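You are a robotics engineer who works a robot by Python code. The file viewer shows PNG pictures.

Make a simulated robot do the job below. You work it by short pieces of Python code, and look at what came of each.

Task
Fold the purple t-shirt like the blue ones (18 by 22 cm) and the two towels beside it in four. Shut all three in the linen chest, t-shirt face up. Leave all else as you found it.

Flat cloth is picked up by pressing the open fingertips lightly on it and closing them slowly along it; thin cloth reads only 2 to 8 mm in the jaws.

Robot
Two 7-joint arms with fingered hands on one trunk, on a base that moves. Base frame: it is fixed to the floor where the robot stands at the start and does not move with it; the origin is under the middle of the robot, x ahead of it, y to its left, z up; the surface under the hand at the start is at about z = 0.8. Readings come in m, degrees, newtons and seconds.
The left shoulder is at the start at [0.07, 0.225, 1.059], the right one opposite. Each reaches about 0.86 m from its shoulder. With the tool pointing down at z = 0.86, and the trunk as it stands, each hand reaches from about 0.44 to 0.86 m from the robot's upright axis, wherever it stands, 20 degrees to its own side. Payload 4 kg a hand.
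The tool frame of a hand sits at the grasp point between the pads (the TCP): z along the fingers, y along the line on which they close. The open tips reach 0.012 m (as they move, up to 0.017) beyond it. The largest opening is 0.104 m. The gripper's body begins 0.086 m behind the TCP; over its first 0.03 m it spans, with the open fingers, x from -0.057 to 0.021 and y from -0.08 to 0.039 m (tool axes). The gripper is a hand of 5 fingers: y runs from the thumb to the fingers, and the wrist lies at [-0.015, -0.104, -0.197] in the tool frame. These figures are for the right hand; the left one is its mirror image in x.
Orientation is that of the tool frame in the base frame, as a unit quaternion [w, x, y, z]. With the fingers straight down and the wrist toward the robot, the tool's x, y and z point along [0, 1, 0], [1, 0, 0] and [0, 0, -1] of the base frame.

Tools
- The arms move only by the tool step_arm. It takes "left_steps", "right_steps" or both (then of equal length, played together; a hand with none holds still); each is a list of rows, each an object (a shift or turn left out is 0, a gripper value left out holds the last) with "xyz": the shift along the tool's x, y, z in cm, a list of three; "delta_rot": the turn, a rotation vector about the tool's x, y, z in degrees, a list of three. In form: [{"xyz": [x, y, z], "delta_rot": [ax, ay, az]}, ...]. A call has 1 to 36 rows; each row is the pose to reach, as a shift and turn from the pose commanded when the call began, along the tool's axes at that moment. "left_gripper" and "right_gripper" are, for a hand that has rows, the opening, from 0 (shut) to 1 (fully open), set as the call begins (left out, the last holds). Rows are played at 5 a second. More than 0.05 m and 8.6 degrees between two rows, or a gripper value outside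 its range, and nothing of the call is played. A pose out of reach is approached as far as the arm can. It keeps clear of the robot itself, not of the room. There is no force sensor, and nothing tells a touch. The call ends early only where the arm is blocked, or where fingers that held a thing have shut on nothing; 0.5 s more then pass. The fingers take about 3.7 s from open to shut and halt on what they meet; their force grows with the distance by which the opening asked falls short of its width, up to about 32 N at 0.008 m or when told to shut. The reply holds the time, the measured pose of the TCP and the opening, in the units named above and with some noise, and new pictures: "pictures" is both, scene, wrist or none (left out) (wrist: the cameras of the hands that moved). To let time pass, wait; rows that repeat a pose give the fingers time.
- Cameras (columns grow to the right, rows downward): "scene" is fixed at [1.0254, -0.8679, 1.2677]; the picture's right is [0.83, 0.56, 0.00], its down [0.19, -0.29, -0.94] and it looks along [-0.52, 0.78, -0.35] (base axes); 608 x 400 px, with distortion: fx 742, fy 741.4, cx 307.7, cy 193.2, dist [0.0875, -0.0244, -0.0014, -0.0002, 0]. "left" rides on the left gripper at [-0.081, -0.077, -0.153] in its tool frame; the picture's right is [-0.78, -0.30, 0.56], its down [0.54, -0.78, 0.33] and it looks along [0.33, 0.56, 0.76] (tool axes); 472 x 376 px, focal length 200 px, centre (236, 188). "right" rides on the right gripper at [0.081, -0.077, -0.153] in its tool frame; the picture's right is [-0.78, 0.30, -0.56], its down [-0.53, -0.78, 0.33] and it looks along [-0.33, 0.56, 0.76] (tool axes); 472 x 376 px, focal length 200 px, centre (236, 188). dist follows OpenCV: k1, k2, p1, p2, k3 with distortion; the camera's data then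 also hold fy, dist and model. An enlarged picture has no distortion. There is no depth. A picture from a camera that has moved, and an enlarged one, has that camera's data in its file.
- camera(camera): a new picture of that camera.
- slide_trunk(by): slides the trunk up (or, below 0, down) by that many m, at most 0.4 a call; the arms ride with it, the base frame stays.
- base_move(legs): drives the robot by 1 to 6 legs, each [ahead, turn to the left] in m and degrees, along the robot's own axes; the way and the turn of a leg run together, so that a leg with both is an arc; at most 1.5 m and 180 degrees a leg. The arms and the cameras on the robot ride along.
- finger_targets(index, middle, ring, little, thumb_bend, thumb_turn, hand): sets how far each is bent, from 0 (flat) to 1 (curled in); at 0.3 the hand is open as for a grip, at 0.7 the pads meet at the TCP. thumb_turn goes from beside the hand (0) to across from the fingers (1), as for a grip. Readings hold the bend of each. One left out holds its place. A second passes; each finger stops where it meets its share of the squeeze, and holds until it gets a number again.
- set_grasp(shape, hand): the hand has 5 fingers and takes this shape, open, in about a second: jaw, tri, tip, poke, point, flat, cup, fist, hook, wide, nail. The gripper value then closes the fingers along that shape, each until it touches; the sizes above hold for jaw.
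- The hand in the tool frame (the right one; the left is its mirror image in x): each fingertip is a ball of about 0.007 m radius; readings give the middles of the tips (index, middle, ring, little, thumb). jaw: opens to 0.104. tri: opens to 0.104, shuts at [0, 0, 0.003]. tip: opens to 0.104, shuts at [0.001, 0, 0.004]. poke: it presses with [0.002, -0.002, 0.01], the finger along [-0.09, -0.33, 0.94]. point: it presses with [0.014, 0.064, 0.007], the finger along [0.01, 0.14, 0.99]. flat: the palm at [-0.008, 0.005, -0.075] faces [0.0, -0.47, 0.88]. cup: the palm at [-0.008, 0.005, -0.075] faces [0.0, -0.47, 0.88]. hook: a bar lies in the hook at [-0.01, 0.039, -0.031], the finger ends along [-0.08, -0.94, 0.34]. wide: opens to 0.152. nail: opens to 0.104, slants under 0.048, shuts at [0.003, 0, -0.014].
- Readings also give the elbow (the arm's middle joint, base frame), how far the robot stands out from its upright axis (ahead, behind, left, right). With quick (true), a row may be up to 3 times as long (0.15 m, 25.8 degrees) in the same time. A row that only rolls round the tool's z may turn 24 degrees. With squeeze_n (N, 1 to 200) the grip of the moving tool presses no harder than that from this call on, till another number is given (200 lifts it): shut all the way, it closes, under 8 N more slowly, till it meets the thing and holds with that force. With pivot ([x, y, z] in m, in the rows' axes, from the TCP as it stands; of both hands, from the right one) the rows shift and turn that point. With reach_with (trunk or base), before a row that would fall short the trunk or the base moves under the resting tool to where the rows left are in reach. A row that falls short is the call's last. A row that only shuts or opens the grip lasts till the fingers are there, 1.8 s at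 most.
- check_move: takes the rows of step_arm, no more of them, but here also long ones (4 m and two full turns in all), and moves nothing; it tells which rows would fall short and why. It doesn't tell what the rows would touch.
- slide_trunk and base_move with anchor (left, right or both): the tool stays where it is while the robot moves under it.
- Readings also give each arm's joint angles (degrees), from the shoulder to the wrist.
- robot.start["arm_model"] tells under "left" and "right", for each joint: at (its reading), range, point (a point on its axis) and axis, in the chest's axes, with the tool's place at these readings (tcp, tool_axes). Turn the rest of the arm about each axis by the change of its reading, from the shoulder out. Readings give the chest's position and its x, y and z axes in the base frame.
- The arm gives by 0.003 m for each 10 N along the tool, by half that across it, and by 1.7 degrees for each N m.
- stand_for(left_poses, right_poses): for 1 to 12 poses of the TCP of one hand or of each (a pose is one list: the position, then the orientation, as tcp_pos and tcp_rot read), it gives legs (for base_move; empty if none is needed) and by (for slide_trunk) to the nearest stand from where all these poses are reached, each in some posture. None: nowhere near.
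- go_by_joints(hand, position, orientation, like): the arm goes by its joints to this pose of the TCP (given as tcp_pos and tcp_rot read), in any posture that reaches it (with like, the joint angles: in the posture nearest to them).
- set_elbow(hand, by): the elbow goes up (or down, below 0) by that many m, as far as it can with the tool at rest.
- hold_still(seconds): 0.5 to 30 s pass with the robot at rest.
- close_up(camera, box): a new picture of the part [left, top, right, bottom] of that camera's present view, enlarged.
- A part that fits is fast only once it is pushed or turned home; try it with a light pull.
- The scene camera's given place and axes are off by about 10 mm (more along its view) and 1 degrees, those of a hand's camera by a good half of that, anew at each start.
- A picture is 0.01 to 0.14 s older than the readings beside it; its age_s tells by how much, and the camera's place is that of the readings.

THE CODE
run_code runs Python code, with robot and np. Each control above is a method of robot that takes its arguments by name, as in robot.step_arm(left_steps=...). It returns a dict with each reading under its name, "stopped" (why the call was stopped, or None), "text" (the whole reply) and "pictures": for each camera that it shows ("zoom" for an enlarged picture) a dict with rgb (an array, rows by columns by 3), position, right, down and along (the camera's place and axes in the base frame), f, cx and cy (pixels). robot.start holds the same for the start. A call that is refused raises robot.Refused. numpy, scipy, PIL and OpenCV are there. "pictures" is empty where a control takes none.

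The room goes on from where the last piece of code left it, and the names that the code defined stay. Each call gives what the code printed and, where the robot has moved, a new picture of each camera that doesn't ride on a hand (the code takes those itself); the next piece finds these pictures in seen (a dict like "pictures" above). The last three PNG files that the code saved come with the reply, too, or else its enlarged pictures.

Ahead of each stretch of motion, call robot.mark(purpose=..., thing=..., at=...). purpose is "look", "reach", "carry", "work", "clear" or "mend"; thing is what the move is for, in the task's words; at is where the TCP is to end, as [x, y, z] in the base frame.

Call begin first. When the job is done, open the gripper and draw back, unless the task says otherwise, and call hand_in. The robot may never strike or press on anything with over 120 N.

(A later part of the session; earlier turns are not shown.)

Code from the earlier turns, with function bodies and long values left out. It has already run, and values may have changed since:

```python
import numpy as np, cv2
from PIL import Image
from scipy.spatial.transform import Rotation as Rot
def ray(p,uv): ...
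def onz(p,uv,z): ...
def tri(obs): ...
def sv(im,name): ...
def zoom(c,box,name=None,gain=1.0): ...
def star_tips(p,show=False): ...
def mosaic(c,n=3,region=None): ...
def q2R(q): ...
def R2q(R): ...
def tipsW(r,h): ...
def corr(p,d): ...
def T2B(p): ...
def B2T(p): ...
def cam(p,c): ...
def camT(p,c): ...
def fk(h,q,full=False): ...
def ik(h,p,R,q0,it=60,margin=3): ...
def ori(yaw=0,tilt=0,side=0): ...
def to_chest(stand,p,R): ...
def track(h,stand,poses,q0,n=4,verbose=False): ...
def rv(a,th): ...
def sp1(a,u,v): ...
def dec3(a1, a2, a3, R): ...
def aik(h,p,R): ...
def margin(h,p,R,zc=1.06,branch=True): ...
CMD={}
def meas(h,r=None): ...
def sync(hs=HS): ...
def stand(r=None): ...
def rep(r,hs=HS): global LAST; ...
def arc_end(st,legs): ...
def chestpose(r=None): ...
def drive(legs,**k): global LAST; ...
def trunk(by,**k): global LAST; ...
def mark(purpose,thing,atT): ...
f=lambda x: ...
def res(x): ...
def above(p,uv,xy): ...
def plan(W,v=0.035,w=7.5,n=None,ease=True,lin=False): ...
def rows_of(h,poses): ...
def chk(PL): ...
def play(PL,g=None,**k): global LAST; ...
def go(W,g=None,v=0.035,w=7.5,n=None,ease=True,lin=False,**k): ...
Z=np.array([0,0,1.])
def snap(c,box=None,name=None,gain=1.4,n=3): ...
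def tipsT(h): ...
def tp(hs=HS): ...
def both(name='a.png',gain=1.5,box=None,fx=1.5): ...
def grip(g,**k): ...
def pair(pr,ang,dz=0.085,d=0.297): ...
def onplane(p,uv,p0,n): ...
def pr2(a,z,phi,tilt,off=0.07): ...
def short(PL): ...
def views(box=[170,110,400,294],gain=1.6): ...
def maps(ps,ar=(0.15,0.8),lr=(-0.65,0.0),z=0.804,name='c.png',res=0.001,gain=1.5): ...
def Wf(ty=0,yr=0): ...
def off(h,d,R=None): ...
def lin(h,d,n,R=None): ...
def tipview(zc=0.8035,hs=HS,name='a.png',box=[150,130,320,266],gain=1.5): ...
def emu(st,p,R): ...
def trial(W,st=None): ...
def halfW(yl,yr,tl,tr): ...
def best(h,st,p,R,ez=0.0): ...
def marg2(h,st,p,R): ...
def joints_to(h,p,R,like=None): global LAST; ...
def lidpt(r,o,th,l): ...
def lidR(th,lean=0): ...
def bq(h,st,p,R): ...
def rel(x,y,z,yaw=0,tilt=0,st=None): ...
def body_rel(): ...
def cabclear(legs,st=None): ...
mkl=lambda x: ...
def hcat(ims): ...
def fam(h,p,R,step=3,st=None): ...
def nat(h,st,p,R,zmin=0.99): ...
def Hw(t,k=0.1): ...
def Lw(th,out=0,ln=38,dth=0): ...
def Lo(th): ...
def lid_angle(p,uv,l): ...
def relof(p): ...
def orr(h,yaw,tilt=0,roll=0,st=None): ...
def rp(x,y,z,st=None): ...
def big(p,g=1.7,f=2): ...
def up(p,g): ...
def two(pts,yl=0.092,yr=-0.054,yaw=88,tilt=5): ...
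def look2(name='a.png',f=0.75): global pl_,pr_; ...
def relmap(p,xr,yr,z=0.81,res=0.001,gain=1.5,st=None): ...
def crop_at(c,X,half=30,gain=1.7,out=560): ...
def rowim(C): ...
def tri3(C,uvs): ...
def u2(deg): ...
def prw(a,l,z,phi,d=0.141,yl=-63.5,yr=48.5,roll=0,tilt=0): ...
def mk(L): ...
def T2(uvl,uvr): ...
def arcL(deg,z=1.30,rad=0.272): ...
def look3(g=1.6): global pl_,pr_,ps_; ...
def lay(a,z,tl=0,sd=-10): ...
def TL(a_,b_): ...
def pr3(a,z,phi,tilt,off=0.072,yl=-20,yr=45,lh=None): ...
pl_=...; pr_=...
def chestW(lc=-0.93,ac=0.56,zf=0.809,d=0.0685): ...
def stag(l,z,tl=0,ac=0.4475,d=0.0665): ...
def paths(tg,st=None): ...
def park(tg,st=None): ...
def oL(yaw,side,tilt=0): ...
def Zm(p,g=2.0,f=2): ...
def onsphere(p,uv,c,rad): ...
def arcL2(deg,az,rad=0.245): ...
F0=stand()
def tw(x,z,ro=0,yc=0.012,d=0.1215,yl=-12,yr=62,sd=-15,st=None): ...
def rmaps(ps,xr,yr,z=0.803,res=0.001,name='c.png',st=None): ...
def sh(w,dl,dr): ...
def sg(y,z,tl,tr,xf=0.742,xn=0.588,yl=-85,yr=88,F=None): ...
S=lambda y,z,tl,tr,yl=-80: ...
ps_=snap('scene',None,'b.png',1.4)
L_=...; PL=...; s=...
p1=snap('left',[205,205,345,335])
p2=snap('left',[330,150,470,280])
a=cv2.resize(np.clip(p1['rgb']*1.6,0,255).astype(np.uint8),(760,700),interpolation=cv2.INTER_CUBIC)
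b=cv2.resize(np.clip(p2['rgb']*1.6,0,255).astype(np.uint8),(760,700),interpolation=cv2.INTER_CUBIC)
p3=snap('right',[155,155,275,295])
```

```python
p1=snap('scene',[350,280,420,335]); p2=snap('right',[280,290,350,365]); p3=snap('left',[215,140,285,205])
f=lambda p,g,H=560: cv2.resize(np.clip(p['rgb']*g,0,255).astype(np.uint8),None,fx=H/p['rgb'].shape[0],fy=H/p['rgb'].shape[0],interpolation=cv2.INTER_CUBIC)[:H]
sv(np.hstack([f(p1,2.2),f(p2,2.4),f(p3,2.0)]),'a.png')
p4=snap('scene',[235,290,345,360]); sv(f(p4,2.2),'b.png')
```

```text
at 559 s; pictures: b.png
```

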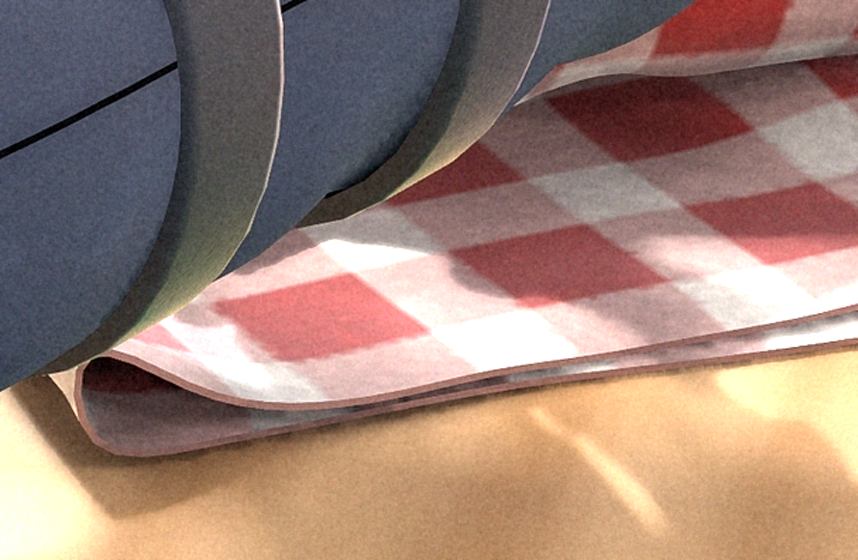

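```python
p1=snap('scene',[350,280,420,335]); p2=snap('right',[280,290,350,365]); p3=snap('left',[215,140,285,205])
def fz(p,g,H=520):
    im=np.clip(p['rgb']*g,0,255).astype(np.uint8); W_=int(round(im.shape[1]*H/im.shape[0]))
    return cv2.resize(im,(W_,H),interpolation=cv2.INTER_CUBIC)
sv(np.hstack([fz(p1,2.0),fz(p2,2.4),fz(p3,2.0)]),'d.png')
print(stand(),CMD['left'][0],CMD['right'][0])
```

```text
(np.float64(-0.0678283347223134), np.float64(-0.6602728352800816), np.float64(17.341745297367222), np.float64(1.1414999999999997)) [ 0.53369228 -0.36457942  0.838     ] [ 0.40901829 -0.44617228  0.838     ]
at 559 s; pictures: none, as the robot has not moved
```

View d.png

```text
The path d.png is not an absolute path, it should start with `/`. Maybe you meant /d.png?
```

```python
import os
print(os.getcwd(), [(f,os.path.getsize(f)) for f in os.listdir('.') if f.endswith('.png')])
im=np.array(Image.open('d.png')); print(im.shape)
sv(cv2.resize(im,None,fx=0.85,fy=0.85,interpolation=cv2.INTER_AREA),'a.png')
```

```text
/workdir/runs/start0 [('t_scene.png', 803814), ('m_right.png', 2029418), ('a.png', 1719441), ('c.png', 732010), ('scene.png', 1021991), ('z3.png', 279729), ('z1.png', 376472), ('m_left.png', 1929267), ('top_left.png', 431377), ('d.png', 1519087), ('t_right.png', 837529), ('top_right.png', 563008), ('left.png', 682133), ('t_left.png', 721269), ('z2.png', 271780), ('m_scene.png', 1313578), ('top_scene.png', 628326), ('b.png', 673200), ('right.png', 707151)]
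(520, 2102, 3)
at 559 s; pictures: a.png
```

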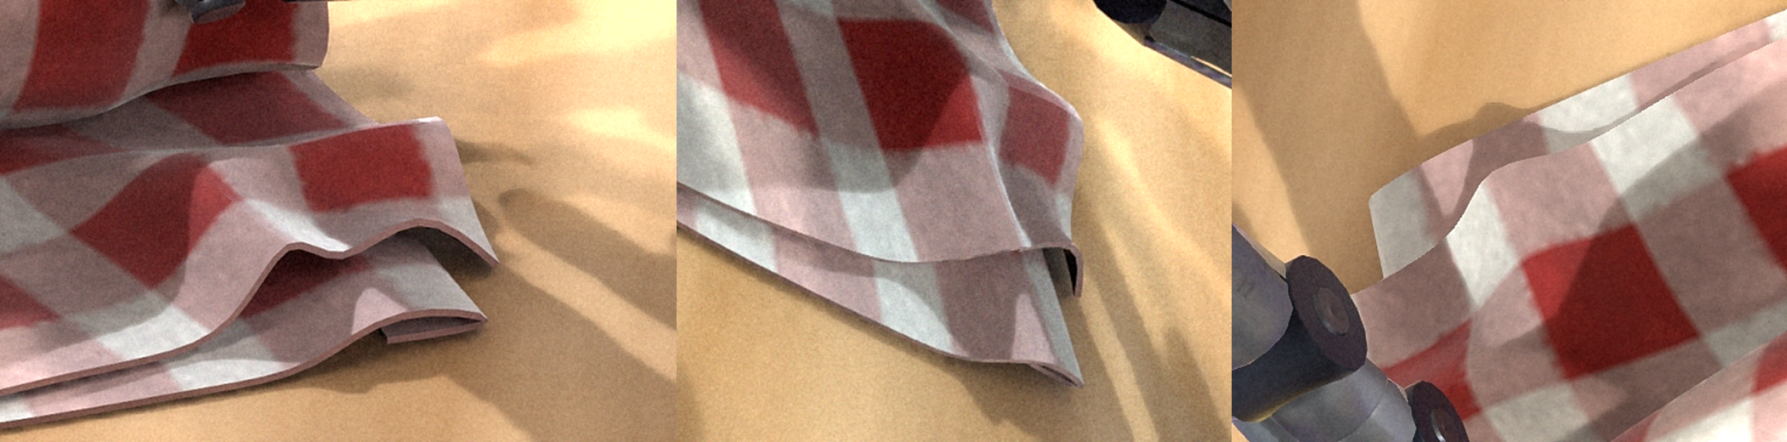

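```python
def relF(p,F=None):
    F=F or F0; return Rot.from_euler('z',-F[2],degrees=True).as_matrix()@(np.array(p)-[F[0],F[1],0])
k=p1['rgb'].shape[0]/442.
for nm,uv,z in [('curl',(487,319),0.804),('flap edge',(388,340),0.801),('top corner',(497,265),0.812)]:
    print(nm,relF(onz(p1,np.array(uv)*k,z)).round(3))
q=snap('left',[205,205,345,335]); kx=q['rgb'].shape[1]/760; ky=q['rgb'].shape[0]/700
for nm,uv in [('curl@fold',(305,640)),('edge@fold',(470,632)),('curl mid',(285,450)),('edge mid',(425,445)),('curl top',(250,300)),('edge top',(390,285))]:
    print(nm,relF(onz(q,np.array([uv[0]*kx,uv[1]*ky]),0.818)).round(3))
```

```text
curl [ 0.741 -0.152  0.804]
flap edge [ 0.726 -0.148  0.801]
top corner [ 0.743 -0.151  0.812]
curl@fold [0.749 0.01  0.818]
edge@fold [0.716 0.012 0.818]
curl mid [ 0.744 -0.019  0.818]
edge mid [ 0.715 -0.015  0.818]
curl top [ 0.744 -0.045  0.818]
edge top [ 0.713 -0.04   0.818]
at 559 s; pictures: 2234_zoom.png
```

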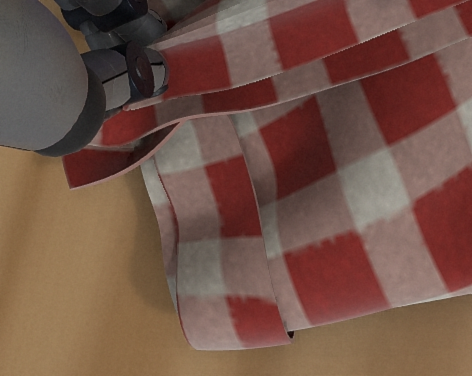

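```python
L_=[S(-0.085,0.90,-6,14),S(-0.11,1.00,0,2),S(-0.13,1.095,2,-2)]
PL=plan(mk(L_),v=0.028); s=short(PL); print(len(PL['left']),s)
if s.startswith('every'):
    mark('mend','towels',L_[-1]['right'][0])
    r=play(PL); look3()
```

```text
11 every row is in reach
t=561.7 stopped: None stand [-0.068 -0.661 17.342  1.141]
   left [ 0.5597 -0.4047  1.0949] err mm [-0.3  0.  -0.1] deg 0.2 w 0.0 q [106  19 -92  52 120 -68 -32]
   right [ 0.4355 -0.486   1.0953] err mm [0.2 0.3 0.3] deg 0.1 w 0.0 q [101  18 -80  71 122 -82 -47]
at 563 s; pictures: scene, b.png, a.png
```

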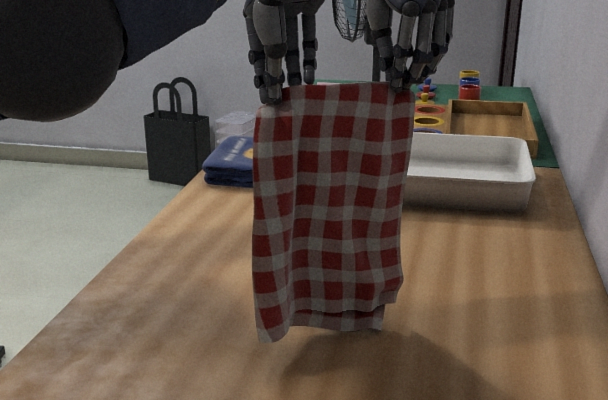

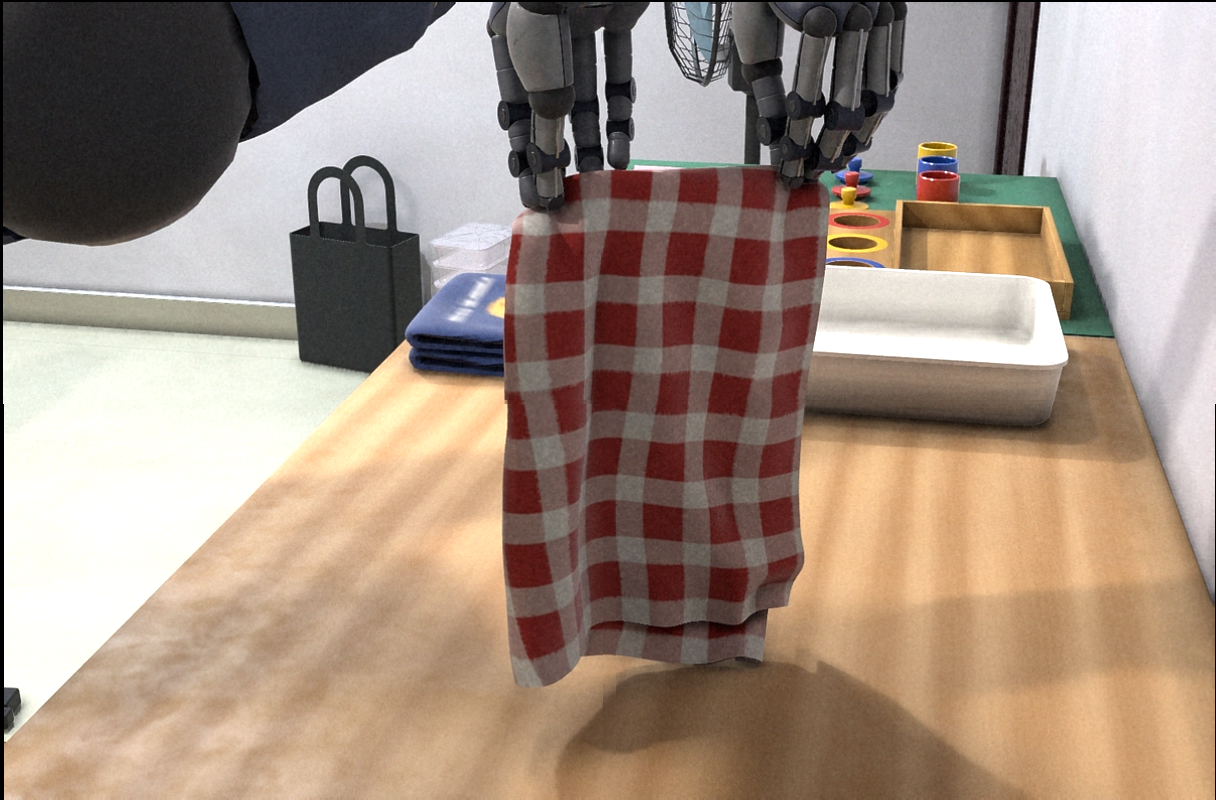

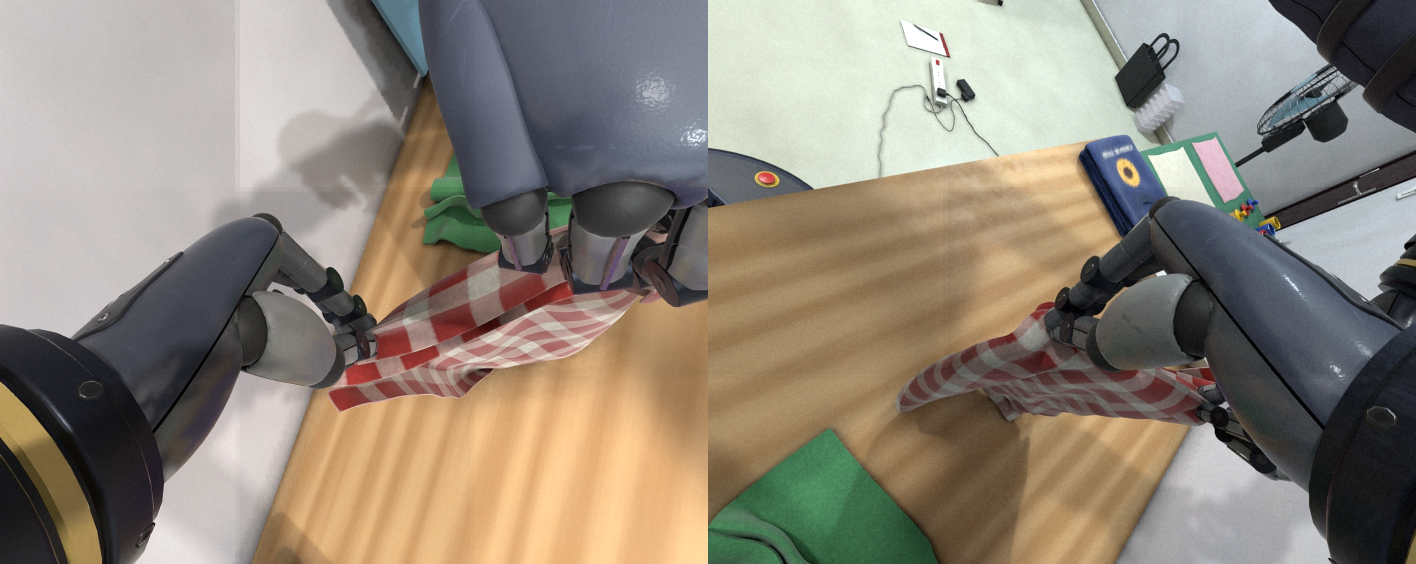

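```python
p1=snap('scene',[245,265,425,355]); p2=snap('left',[210,215,360,290]); p3=snap('right',[115,225,265,300])
sv(np.vstack([fz(p1,2.2,500)[:,:990],fz(p2,1.8,500)[:,:990],fz(p3,2.4,500)[:,:990]]),'a.png')
```

```text
Traceback (most recent call last):
  File "code184", line 2, in <module>
    sv(np.vstack([fz(p1,2.2,500)[:,:990],fz(p2,1.8,500)[:,:990],fz(p3,2.4,500)[:,:990]]),'a.png')
       ~~~~~~~~~^^^^^^^^^^^^^^^^^^^^^^^^^^^^^^^^^^^^^^^^^^^^^^^^^^^^^^^^^^^^^^^^^^^^^^^^
ValueError: all the input array dimensions except for the concatenation axis must match exactly, but along dimension 1, the array at index 0 has size 766 and the array at index 1 has size 628
at 563 s; pictures: 2263_zoom.png, 2264_zoom.png, 2265_zoom.png
```

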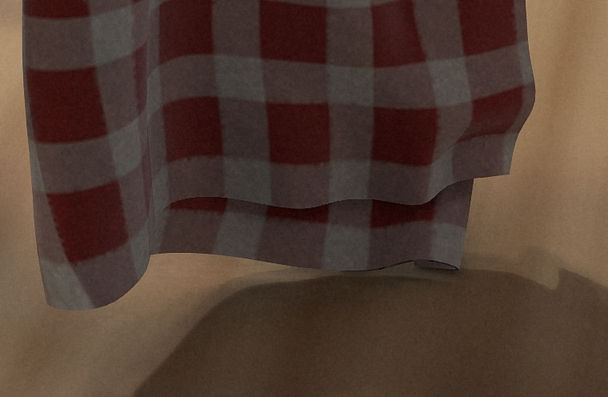

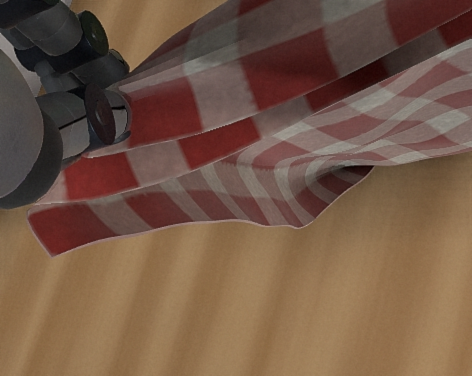

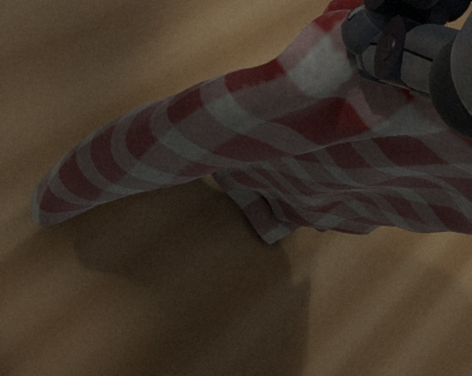

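```python
L_=[S(-0.135,1.14,2,-2)]
PL=plan(mk(L_),v=0.03); s=short(PL); print(len(PL['left']),s)
if s.startswith('every'):
    r=play(PL)
    p1=snap('scene',[235,160,425,340]); p2=snap('left',[210,200,360,320]); p3=snap('right',[115,205,265,325])
    sv(np.hstack([fz(p1,2.2,480),fz(p2,1.8,480)]),'a.png'); sv(fz(p3,2.4,480),'b.png')
```

```text
2 every row is in reach
t=564.3 stopped: None stand [-0.068 -0.661 17.342  1.142]
   left [ 0.5623 -0.4092  1.1401] err mm [-0.4 -0.3  0.1] deg 0.2 w 0.0 q [109  16 -90  45 120 -73 -33]
   right [ 0.4377 -0.4904  1.1399] err mm [-0.3  0.1 -0.1] deg 0.2 w 0.0 q [105  16 -79  66 124 -87 -47]
at 564 s; pictures: scene, a.png, b.png
```

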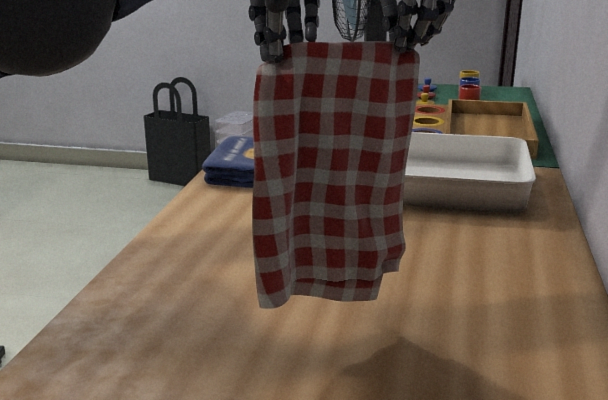

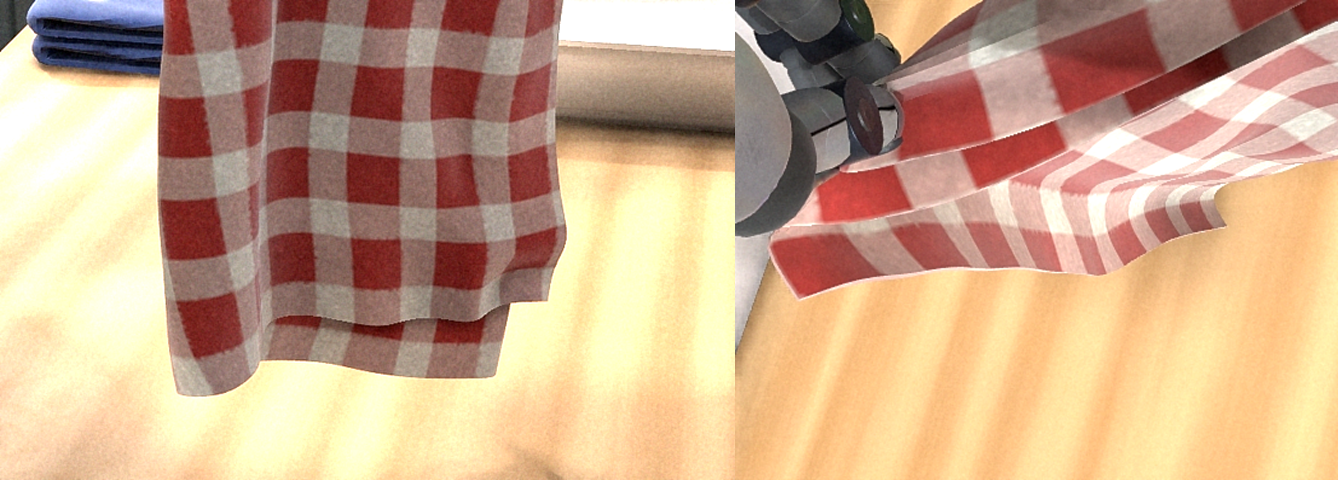

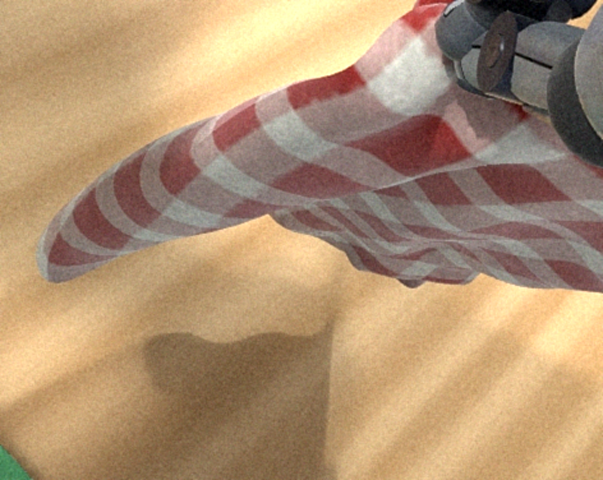

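```python
k1=p1['rgb'].shape[0]/480; k2=p2['rgb'].shape[0]/480; k3=p3['rgb'].shape[0]/480
w1=int(round(p1['rgb'].shape[1]/k1)); print(w1)
A=lambda u,v:np.array([u,v])*k1
B=lambda u,v:np.array([u-w1,v])*k2
Cc=lambda u,v:np.array([u,v])*k3
X,e=tri([(p1,A(497,375)),(p2,B(1217,187))]); print('curl bottom',relF(X).round(3),np.round(e,4))
z0=X[2]
print('flap corner',relF(onz(p2,B(1226,227),z0)).round(3))
X,e=tri([(p1,A(497,375)),(p3,Cc(412,287))]); print('curl bottom R',relF(X).round(3),np.round(e,4))
X,e=tri([(p1,A(185,395)),(p3,Cc(48,280))]); print('fold bottom',relF(X).round(3),np.round(e,4))
X,e=tri([(p1,A(548,300)),(p3,Cc(475,280))]); print('top corner?',relF(X).round(3),np.round(e,4))
for z in (0.95,1.0,1.05):
    print(z,'kink',relF(onz(p2,B(1100,274),z)).round(3), relF(onz(p2,B(1090,190),z)).round(3))
print('top flap corner',relF(onz(p2,B(800,298),1.125)).round(3),relF(onz(p2,B(772,240),1.13)).round(3))
print(relF(p2['position']))
```

```text
735
curl bottom [ 0.708 -0.146  0.833] [0.0008 0.0008]
flap corner [ 0.71  -0.126  0.833]
curl bottom R [ 0.726 -0.148  0.841] [0.0185 0.0185]
fold bottom [ 0.55  -0.205  0.891] [0.0083 0.0083]
top corner? [ 0.753 -0.135  0.866] [0.0148 0.0148]
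0.95 kink [ 0.744 -0.104  0.95 ] [ 0.738 -0.136  0.95 ]
1.0 kink [ 0.729 -0.098  1.   ] [ 0.724 -0.126  1.   ]
1.05 kink [ 0.714 -0.093  1.05 ] [ 0.71  -0.115  1.05 ]
top flap corner [ 0.764 -0.094  1.125] [ 0.767 -0.107  1.13 ]
[ 0.64101791 -0.06514747  1.29233852]
at 564 s; pictures: none, as the robot has not moved
```

```python
def S2(y,z,tl,tr,dx=0,dyr=0,dzr=0,yl=-80):
    w=sg(y,z,tl,tr,0.733+dx,0.584+dx,yl); w['right']=(w['right'][0]+dyr*u2(F0[2]+90)+dzr*Z,w['right'][1]); return w
L_=[S2(-0.13,1.118,2,-2,0.015,0,-0.015),S2(-0.10,1.095,3,-3,0.0,-0.005,-0.02),S2(-0.06,1.06,4,-4,-0.015,-0.01,-0.02),S2(-0.01,1.012,4,-4,-0.015,-0.012,-0.018),S2(0.035,0.968,3,-2,-0.012,-0.015,-0.015)]
PL=plan(mk(L_),v=0.02); s=short(PL); print(len(PL['left']),s)
if s.startswith('every'):
    mark('mend','towels',L_[-1]['right'][0])
    r=play(PL); look3(); rmaps([pl_,pr_,ps_],(0.45,0.85),(-0.25,0.25),z=0.804)
```

```text
16 every row is in reach
t=569.7 stopped: None stand [-0.068 -0.66  17.342  1.141]
   left [ 0.4596 -0.2727  0.9675] err mm [-0.   0.6 -0.5] deg 0.2 w 0.0 q [ 94  48 -93  78 118 -58 -42]
   right [ 0.3431 -0.3666  0.9524] err mm [-0.   0.8 -0.6] deg 0.2 w 0.0 q [ 91   3 -89  74 111 -62 -37]
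at 570 s; pictures: scene, b.png, a.png, c.png
```

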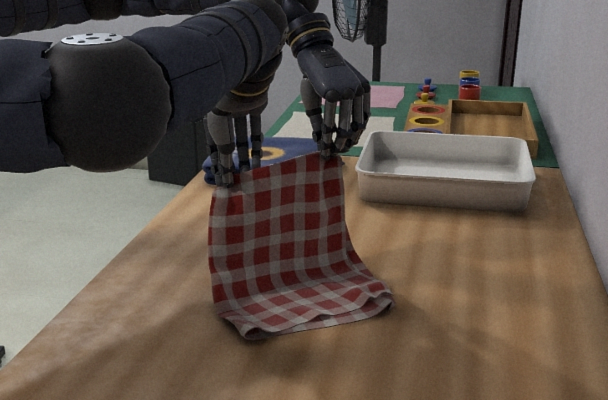

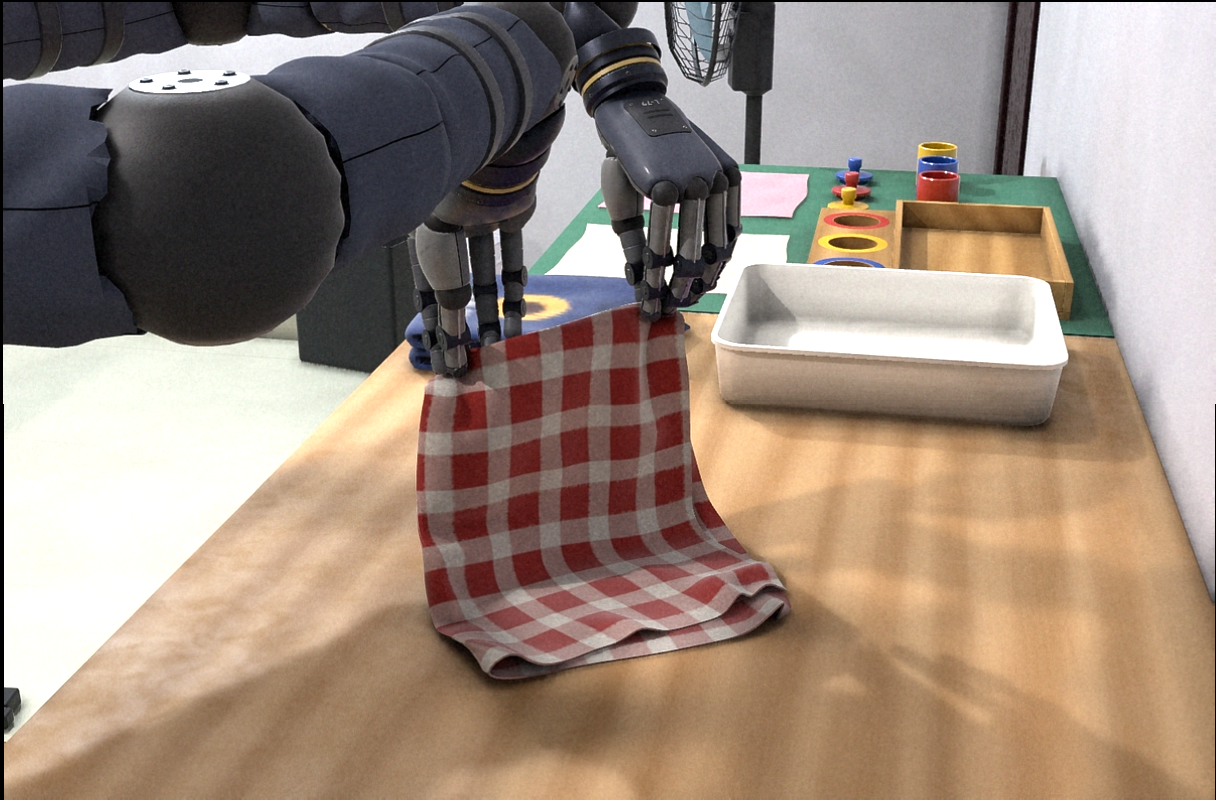

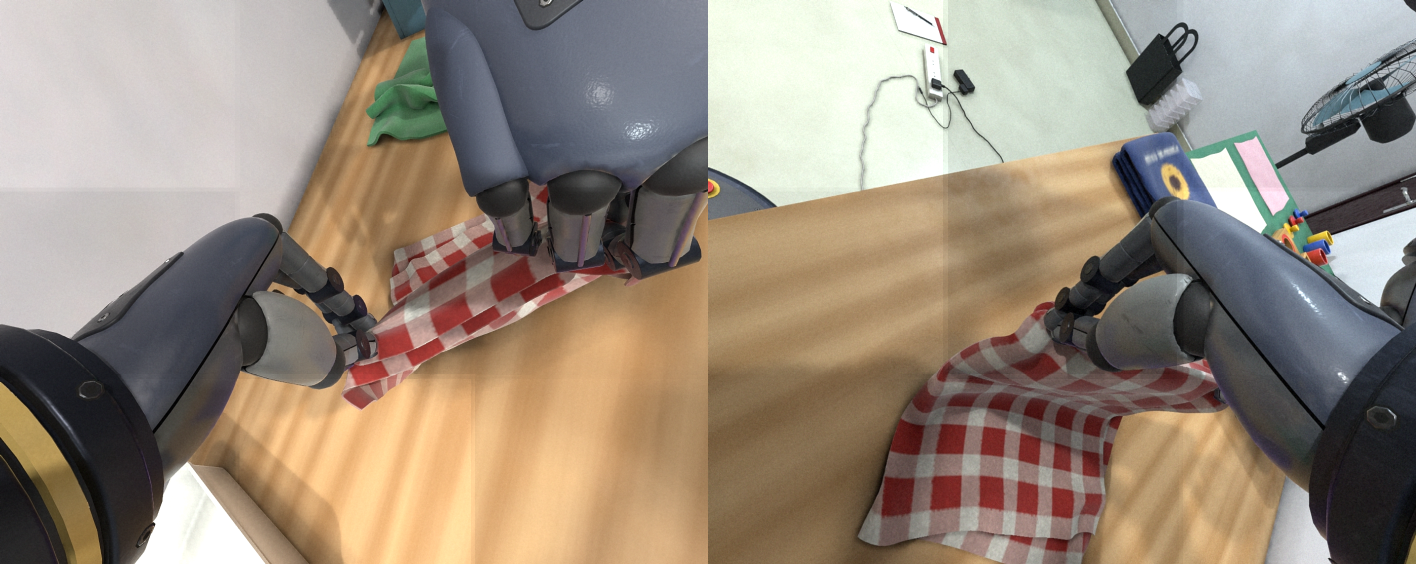

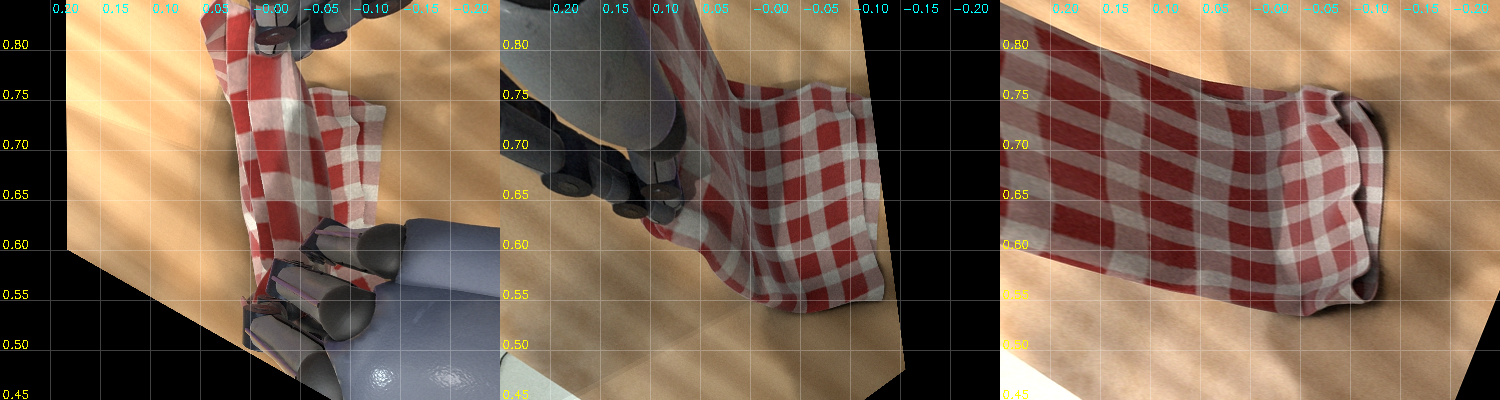

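```python
p1=snap('scene',[335,265,410,325]); p2=snap('left',[215,215,305,285]); p3=snap('right',[220,260,300,375])
sv(np.hstack([fz(p1,2.2,520),fz(p2,1.8,520)]),'a.png'); sv(fz(p3,2.4,520),'b.png')
```

```text
at 570 s; pictures: a.png, b.png
```

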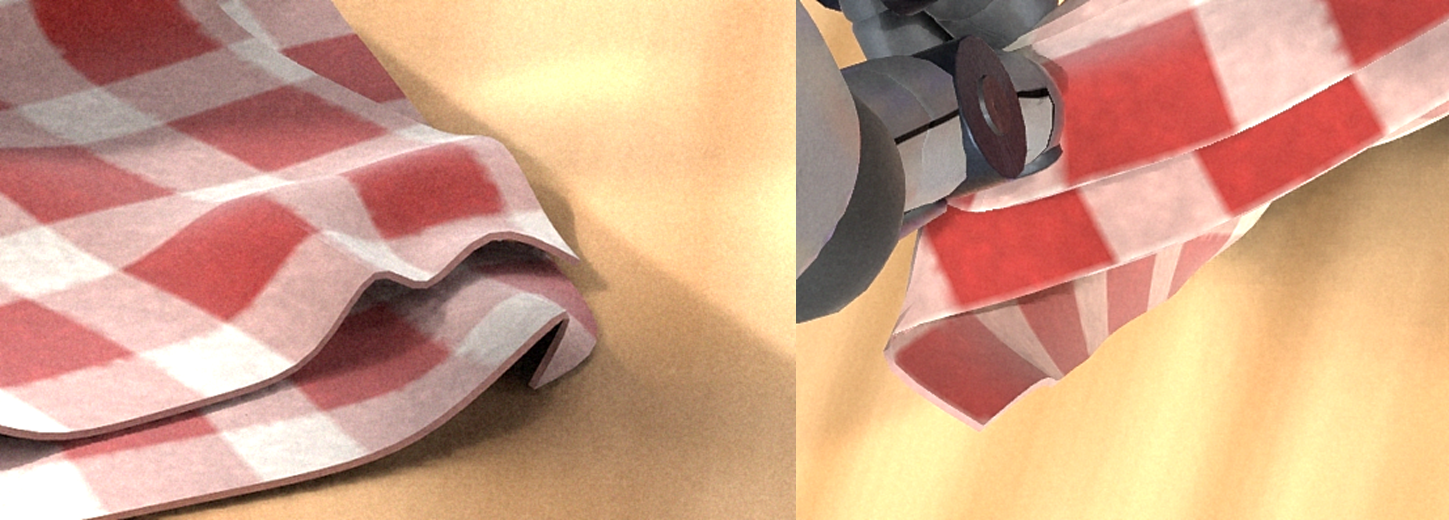

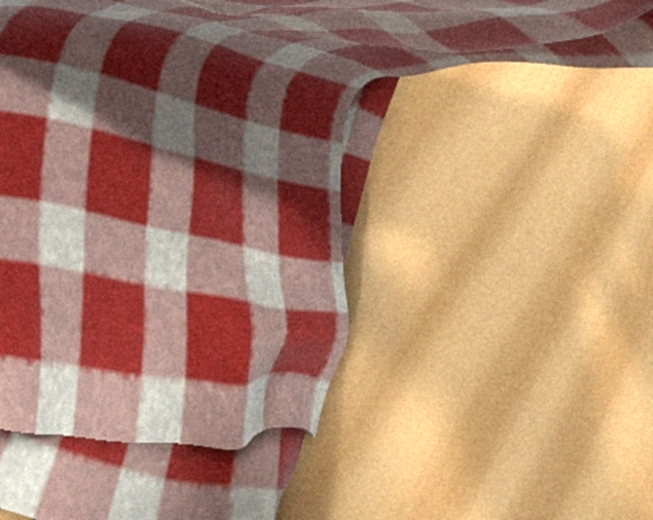

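```python
L_=[S2(0.06,0.935,2,0,-0.008,-0.008,-0.02),S2(0.055,0.915,-1,5,-0.006,0.0,-0.022),S2(0.015,0.905,-4,10,-0.004,0.012,-0.022),S2(-0.035,0.88,-8,16,-0.002,0.022,-0.018),S2(-0.075,0.848,-11,21,0,0.027,-0.008),S2(-0.095,0.83,-12,23,0,0.028,-0.003)]
PL=plan(mk(L_),v=0.018); s=short(PL); print(len(PL['left']),s)
if s.startswith('every'):
    mark('work','towels',L_[-1]['right'][0])
    r=play(PL); look3(); rmaps([pl_,pr_,ps_],(0.45,0.85),(-0.25,0.25),z=0.808)
```

```text
16 every row is in reach
t=573.3 stopped: None stand [-0.068 -0.661 17.346  1.141]
   left [ 0.5411 -0.3759  0.8298] err mm [ 0.3 -0.5 -0.2] deg 0.4 w 0.0 q [  85   17 -101   51  109  -56  -37]
   right [ 0.401  -0.4334  0.8278] err mm [0.2 0.2 0.8] deg 0.4 w 0.0 q [ 64  18 -77  70 122 -57 -74]
at 573 s; pictures: scene, b.png, a.png, c.png
```

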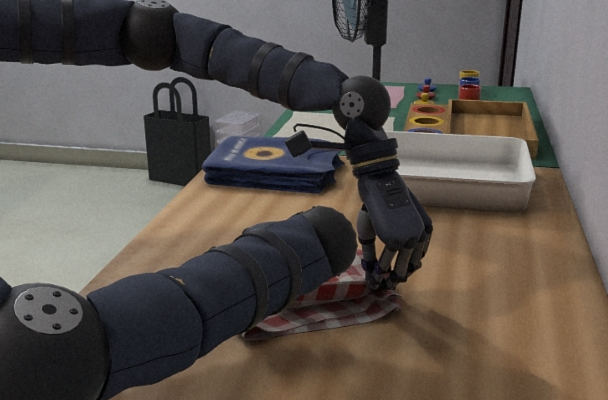

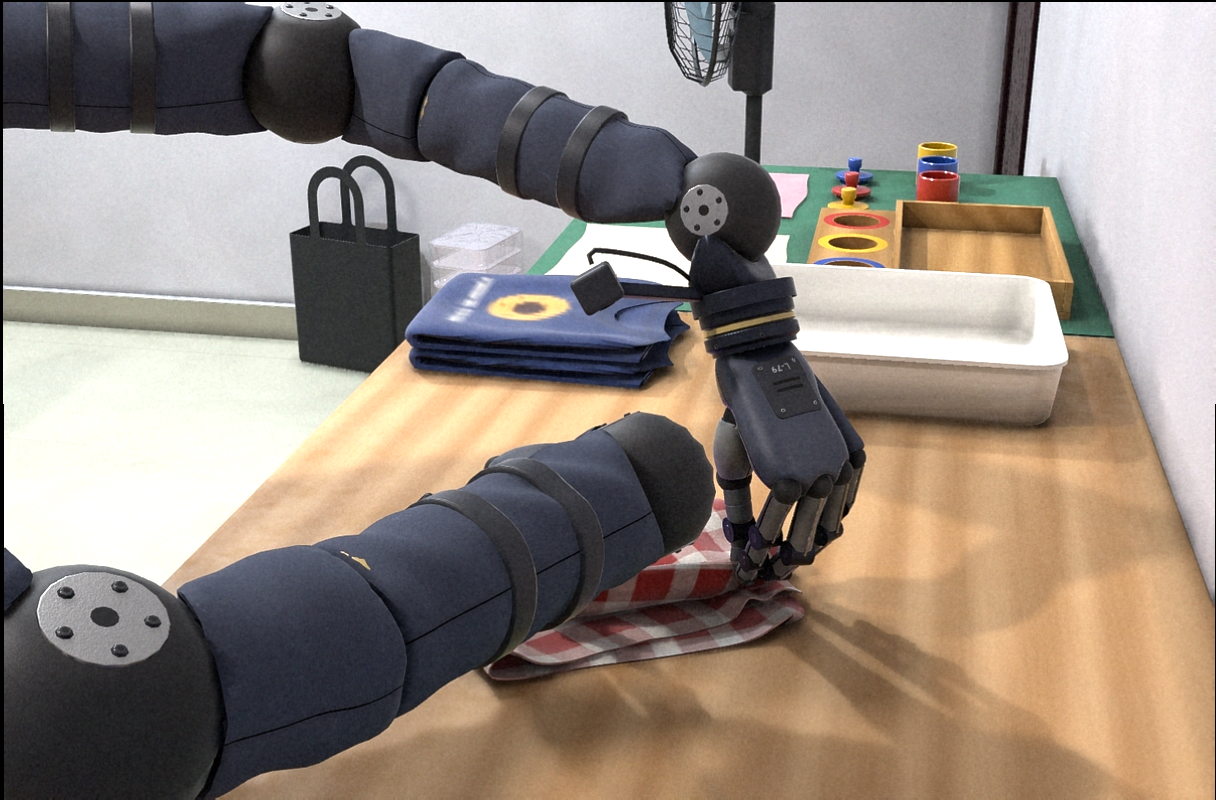

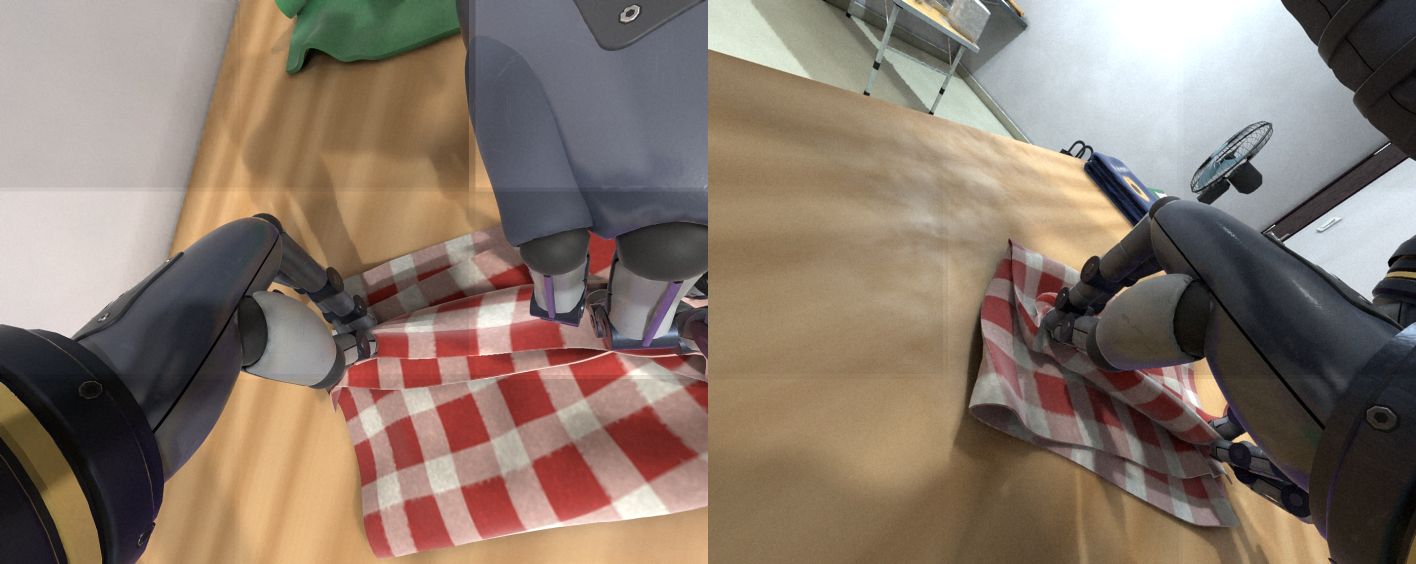

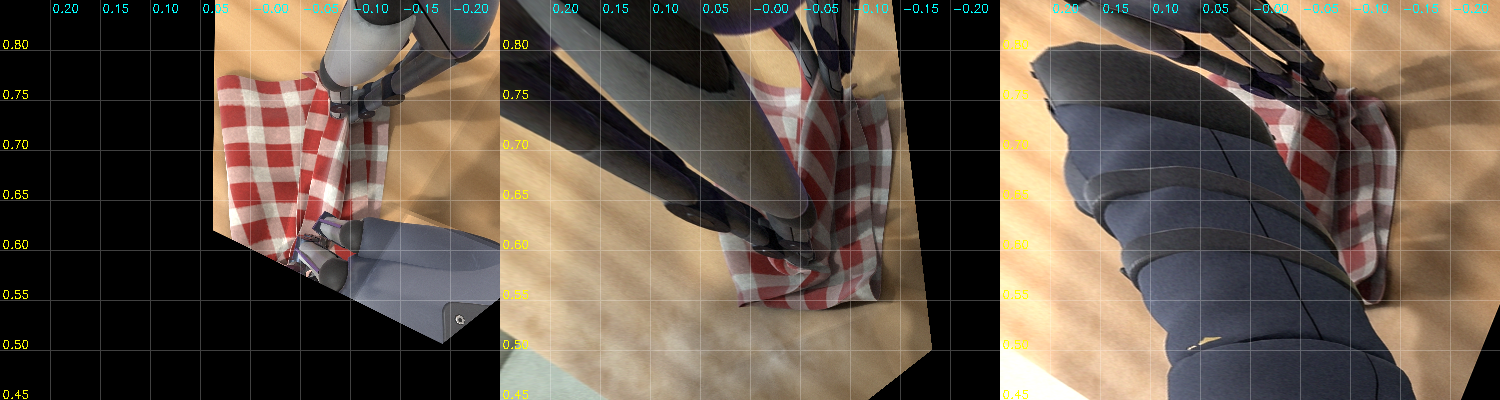

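```python
L_=[S2(-0.103,0.826,-12,23,0,0.026,0),S2(-0.118,0.823,-10,20,0,0.02,0),S2(-0.14,0.822,-7,15,0,0.012,0),S2(-0.162,0.825,-4,10,0,0.006,0),S2(-0.168,0.85,-3,5,0,0.004,0)]
PL=plan(mk(L_),v=0.009,w=3); s=short(PL); print(len(PL['left']),s)
if s.startswith('every'):
    mark('clear','towels',L_[-1]['right'][0])
    r=play(PL,{'left':0.22,'right':0.22}); look3(); rmaps([pl_,pr_,ps_],(0.45,0.85),(-0.25,0.25),z=0.808)
```

```text
15 every row is in reach
t=576.9 stopped: None stand [-0.068 -0.66  17.342  1.14 ]
   left [ 0.5808 -0.4359  0.85  ] err mm [ 0.   0.6 -0. ] deg 0.3 w 0.0239 q [ 84  11 -98  46 112 -51 -38]
   right [ 0.4546 -0.5146  0.8502] err mm [0.7 0.2 0.2] deg 0.2 w 0.0224 q [ 75  25 -84  74 115 -64 -65]
at 577 s; pictures: scene, b.png, a.png, c.png
```

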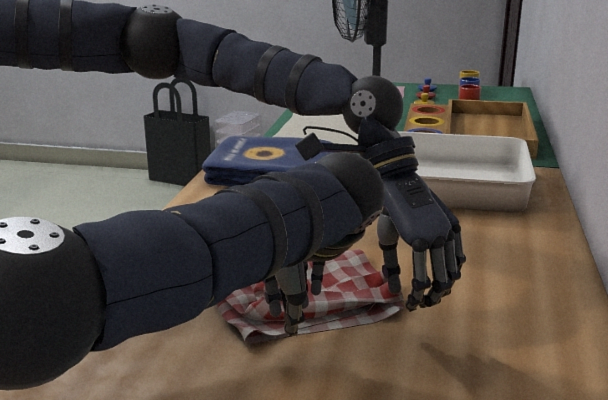

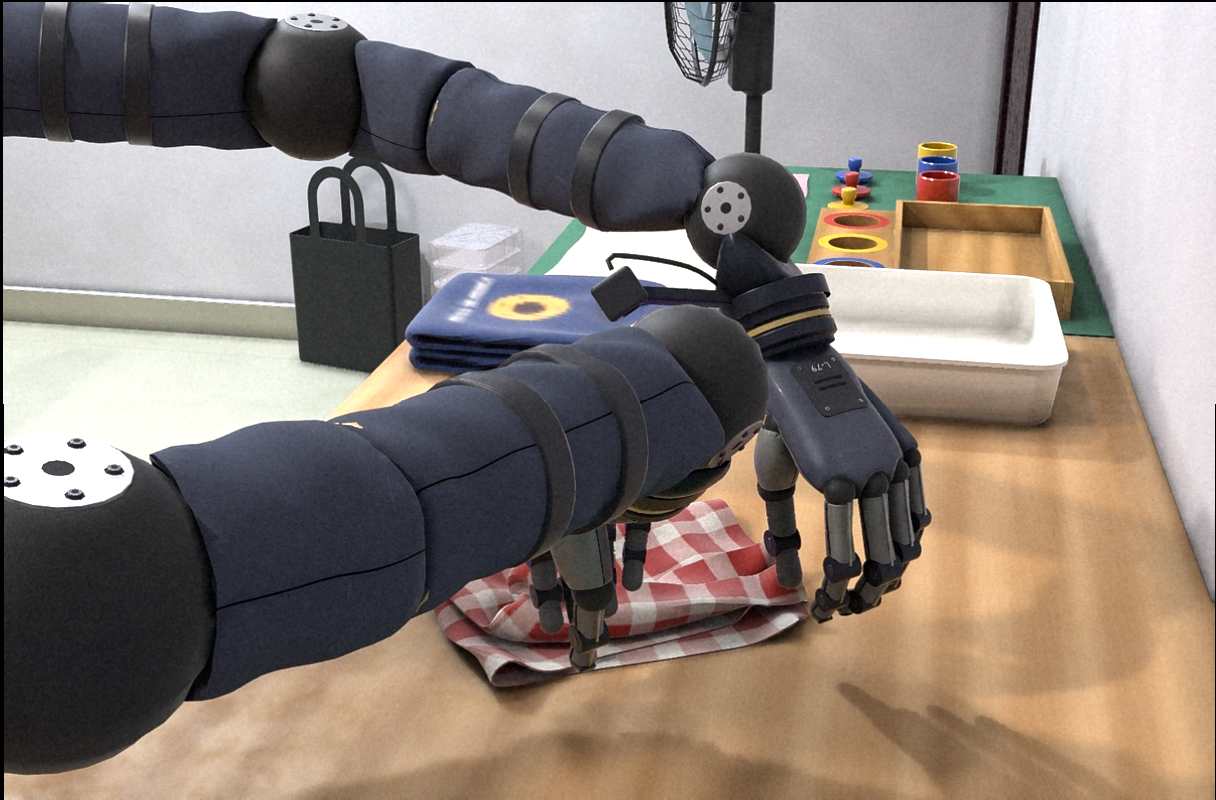

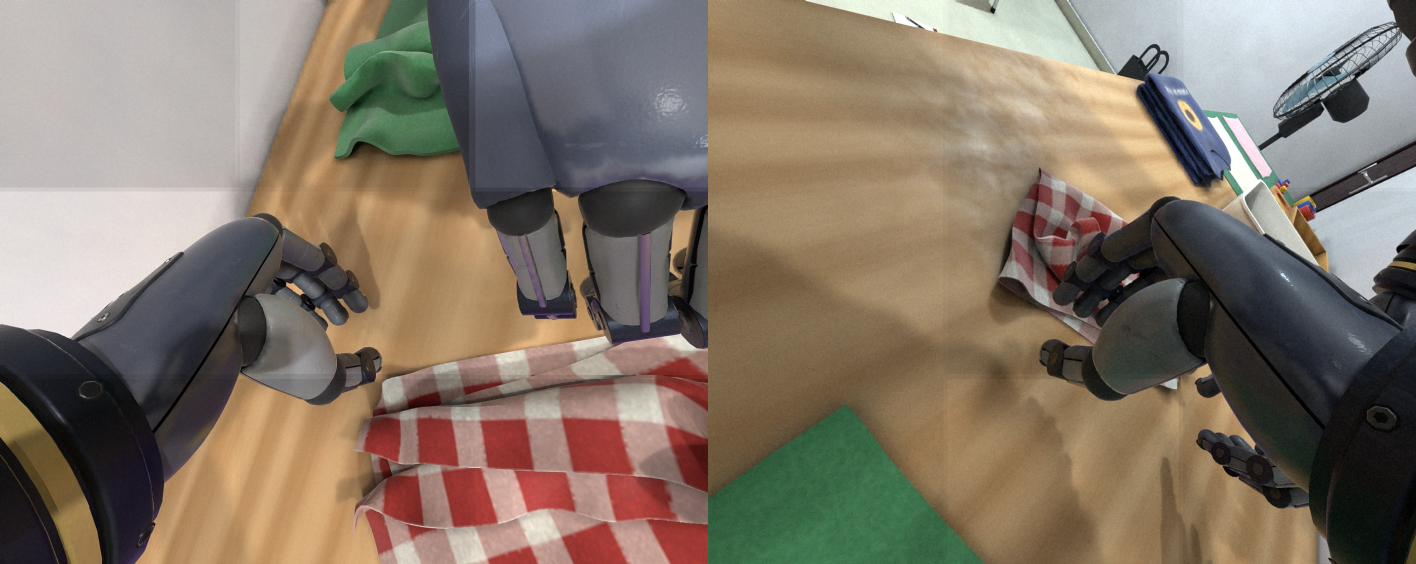

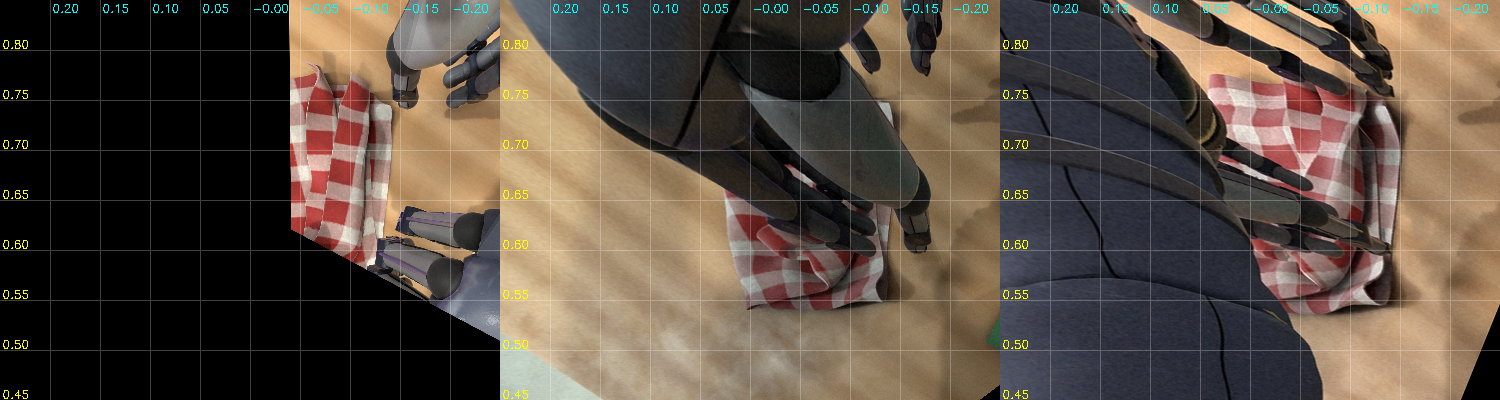

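```python
L_=[S2(-0.13,0.885,-2,2,0,0.0,0),S2(-0.06,0.90,2,-2,0.0,-0.01,0)]
PL=plan(mk(L_),v=0.025); s=short(PL); print(len(PL['left']),s)
if s.startswith('every'):
    mark('mend','towels',L_[-1]['right'][0])
    r=play(PL); look3(); rmaps([pl_,pr_,ps_],(0.5,0.82),(-0.18,0.10),z=0.812,res=0.0006)
```

```text
7 every row is in reach
t=578.7 stopped: None stand [-0.068 -0.66  17.338  1.141]
   left [ 0.5217 -0.3459  0.8998] err mm [ 0.   0.3 -0.2] deg 0.1 w 0.0239 q [ 88  33 -95  68 114 -51 -39]
   right [ 0.402  -0.4357  0.9001] err mm [-0.4  0.5  0.1] deg 0.2 w 0.0224 q [ 84  13 -88  76 109 -64 -47]
at 579 s; pictures: scene, b.png, a.png, c.png
```

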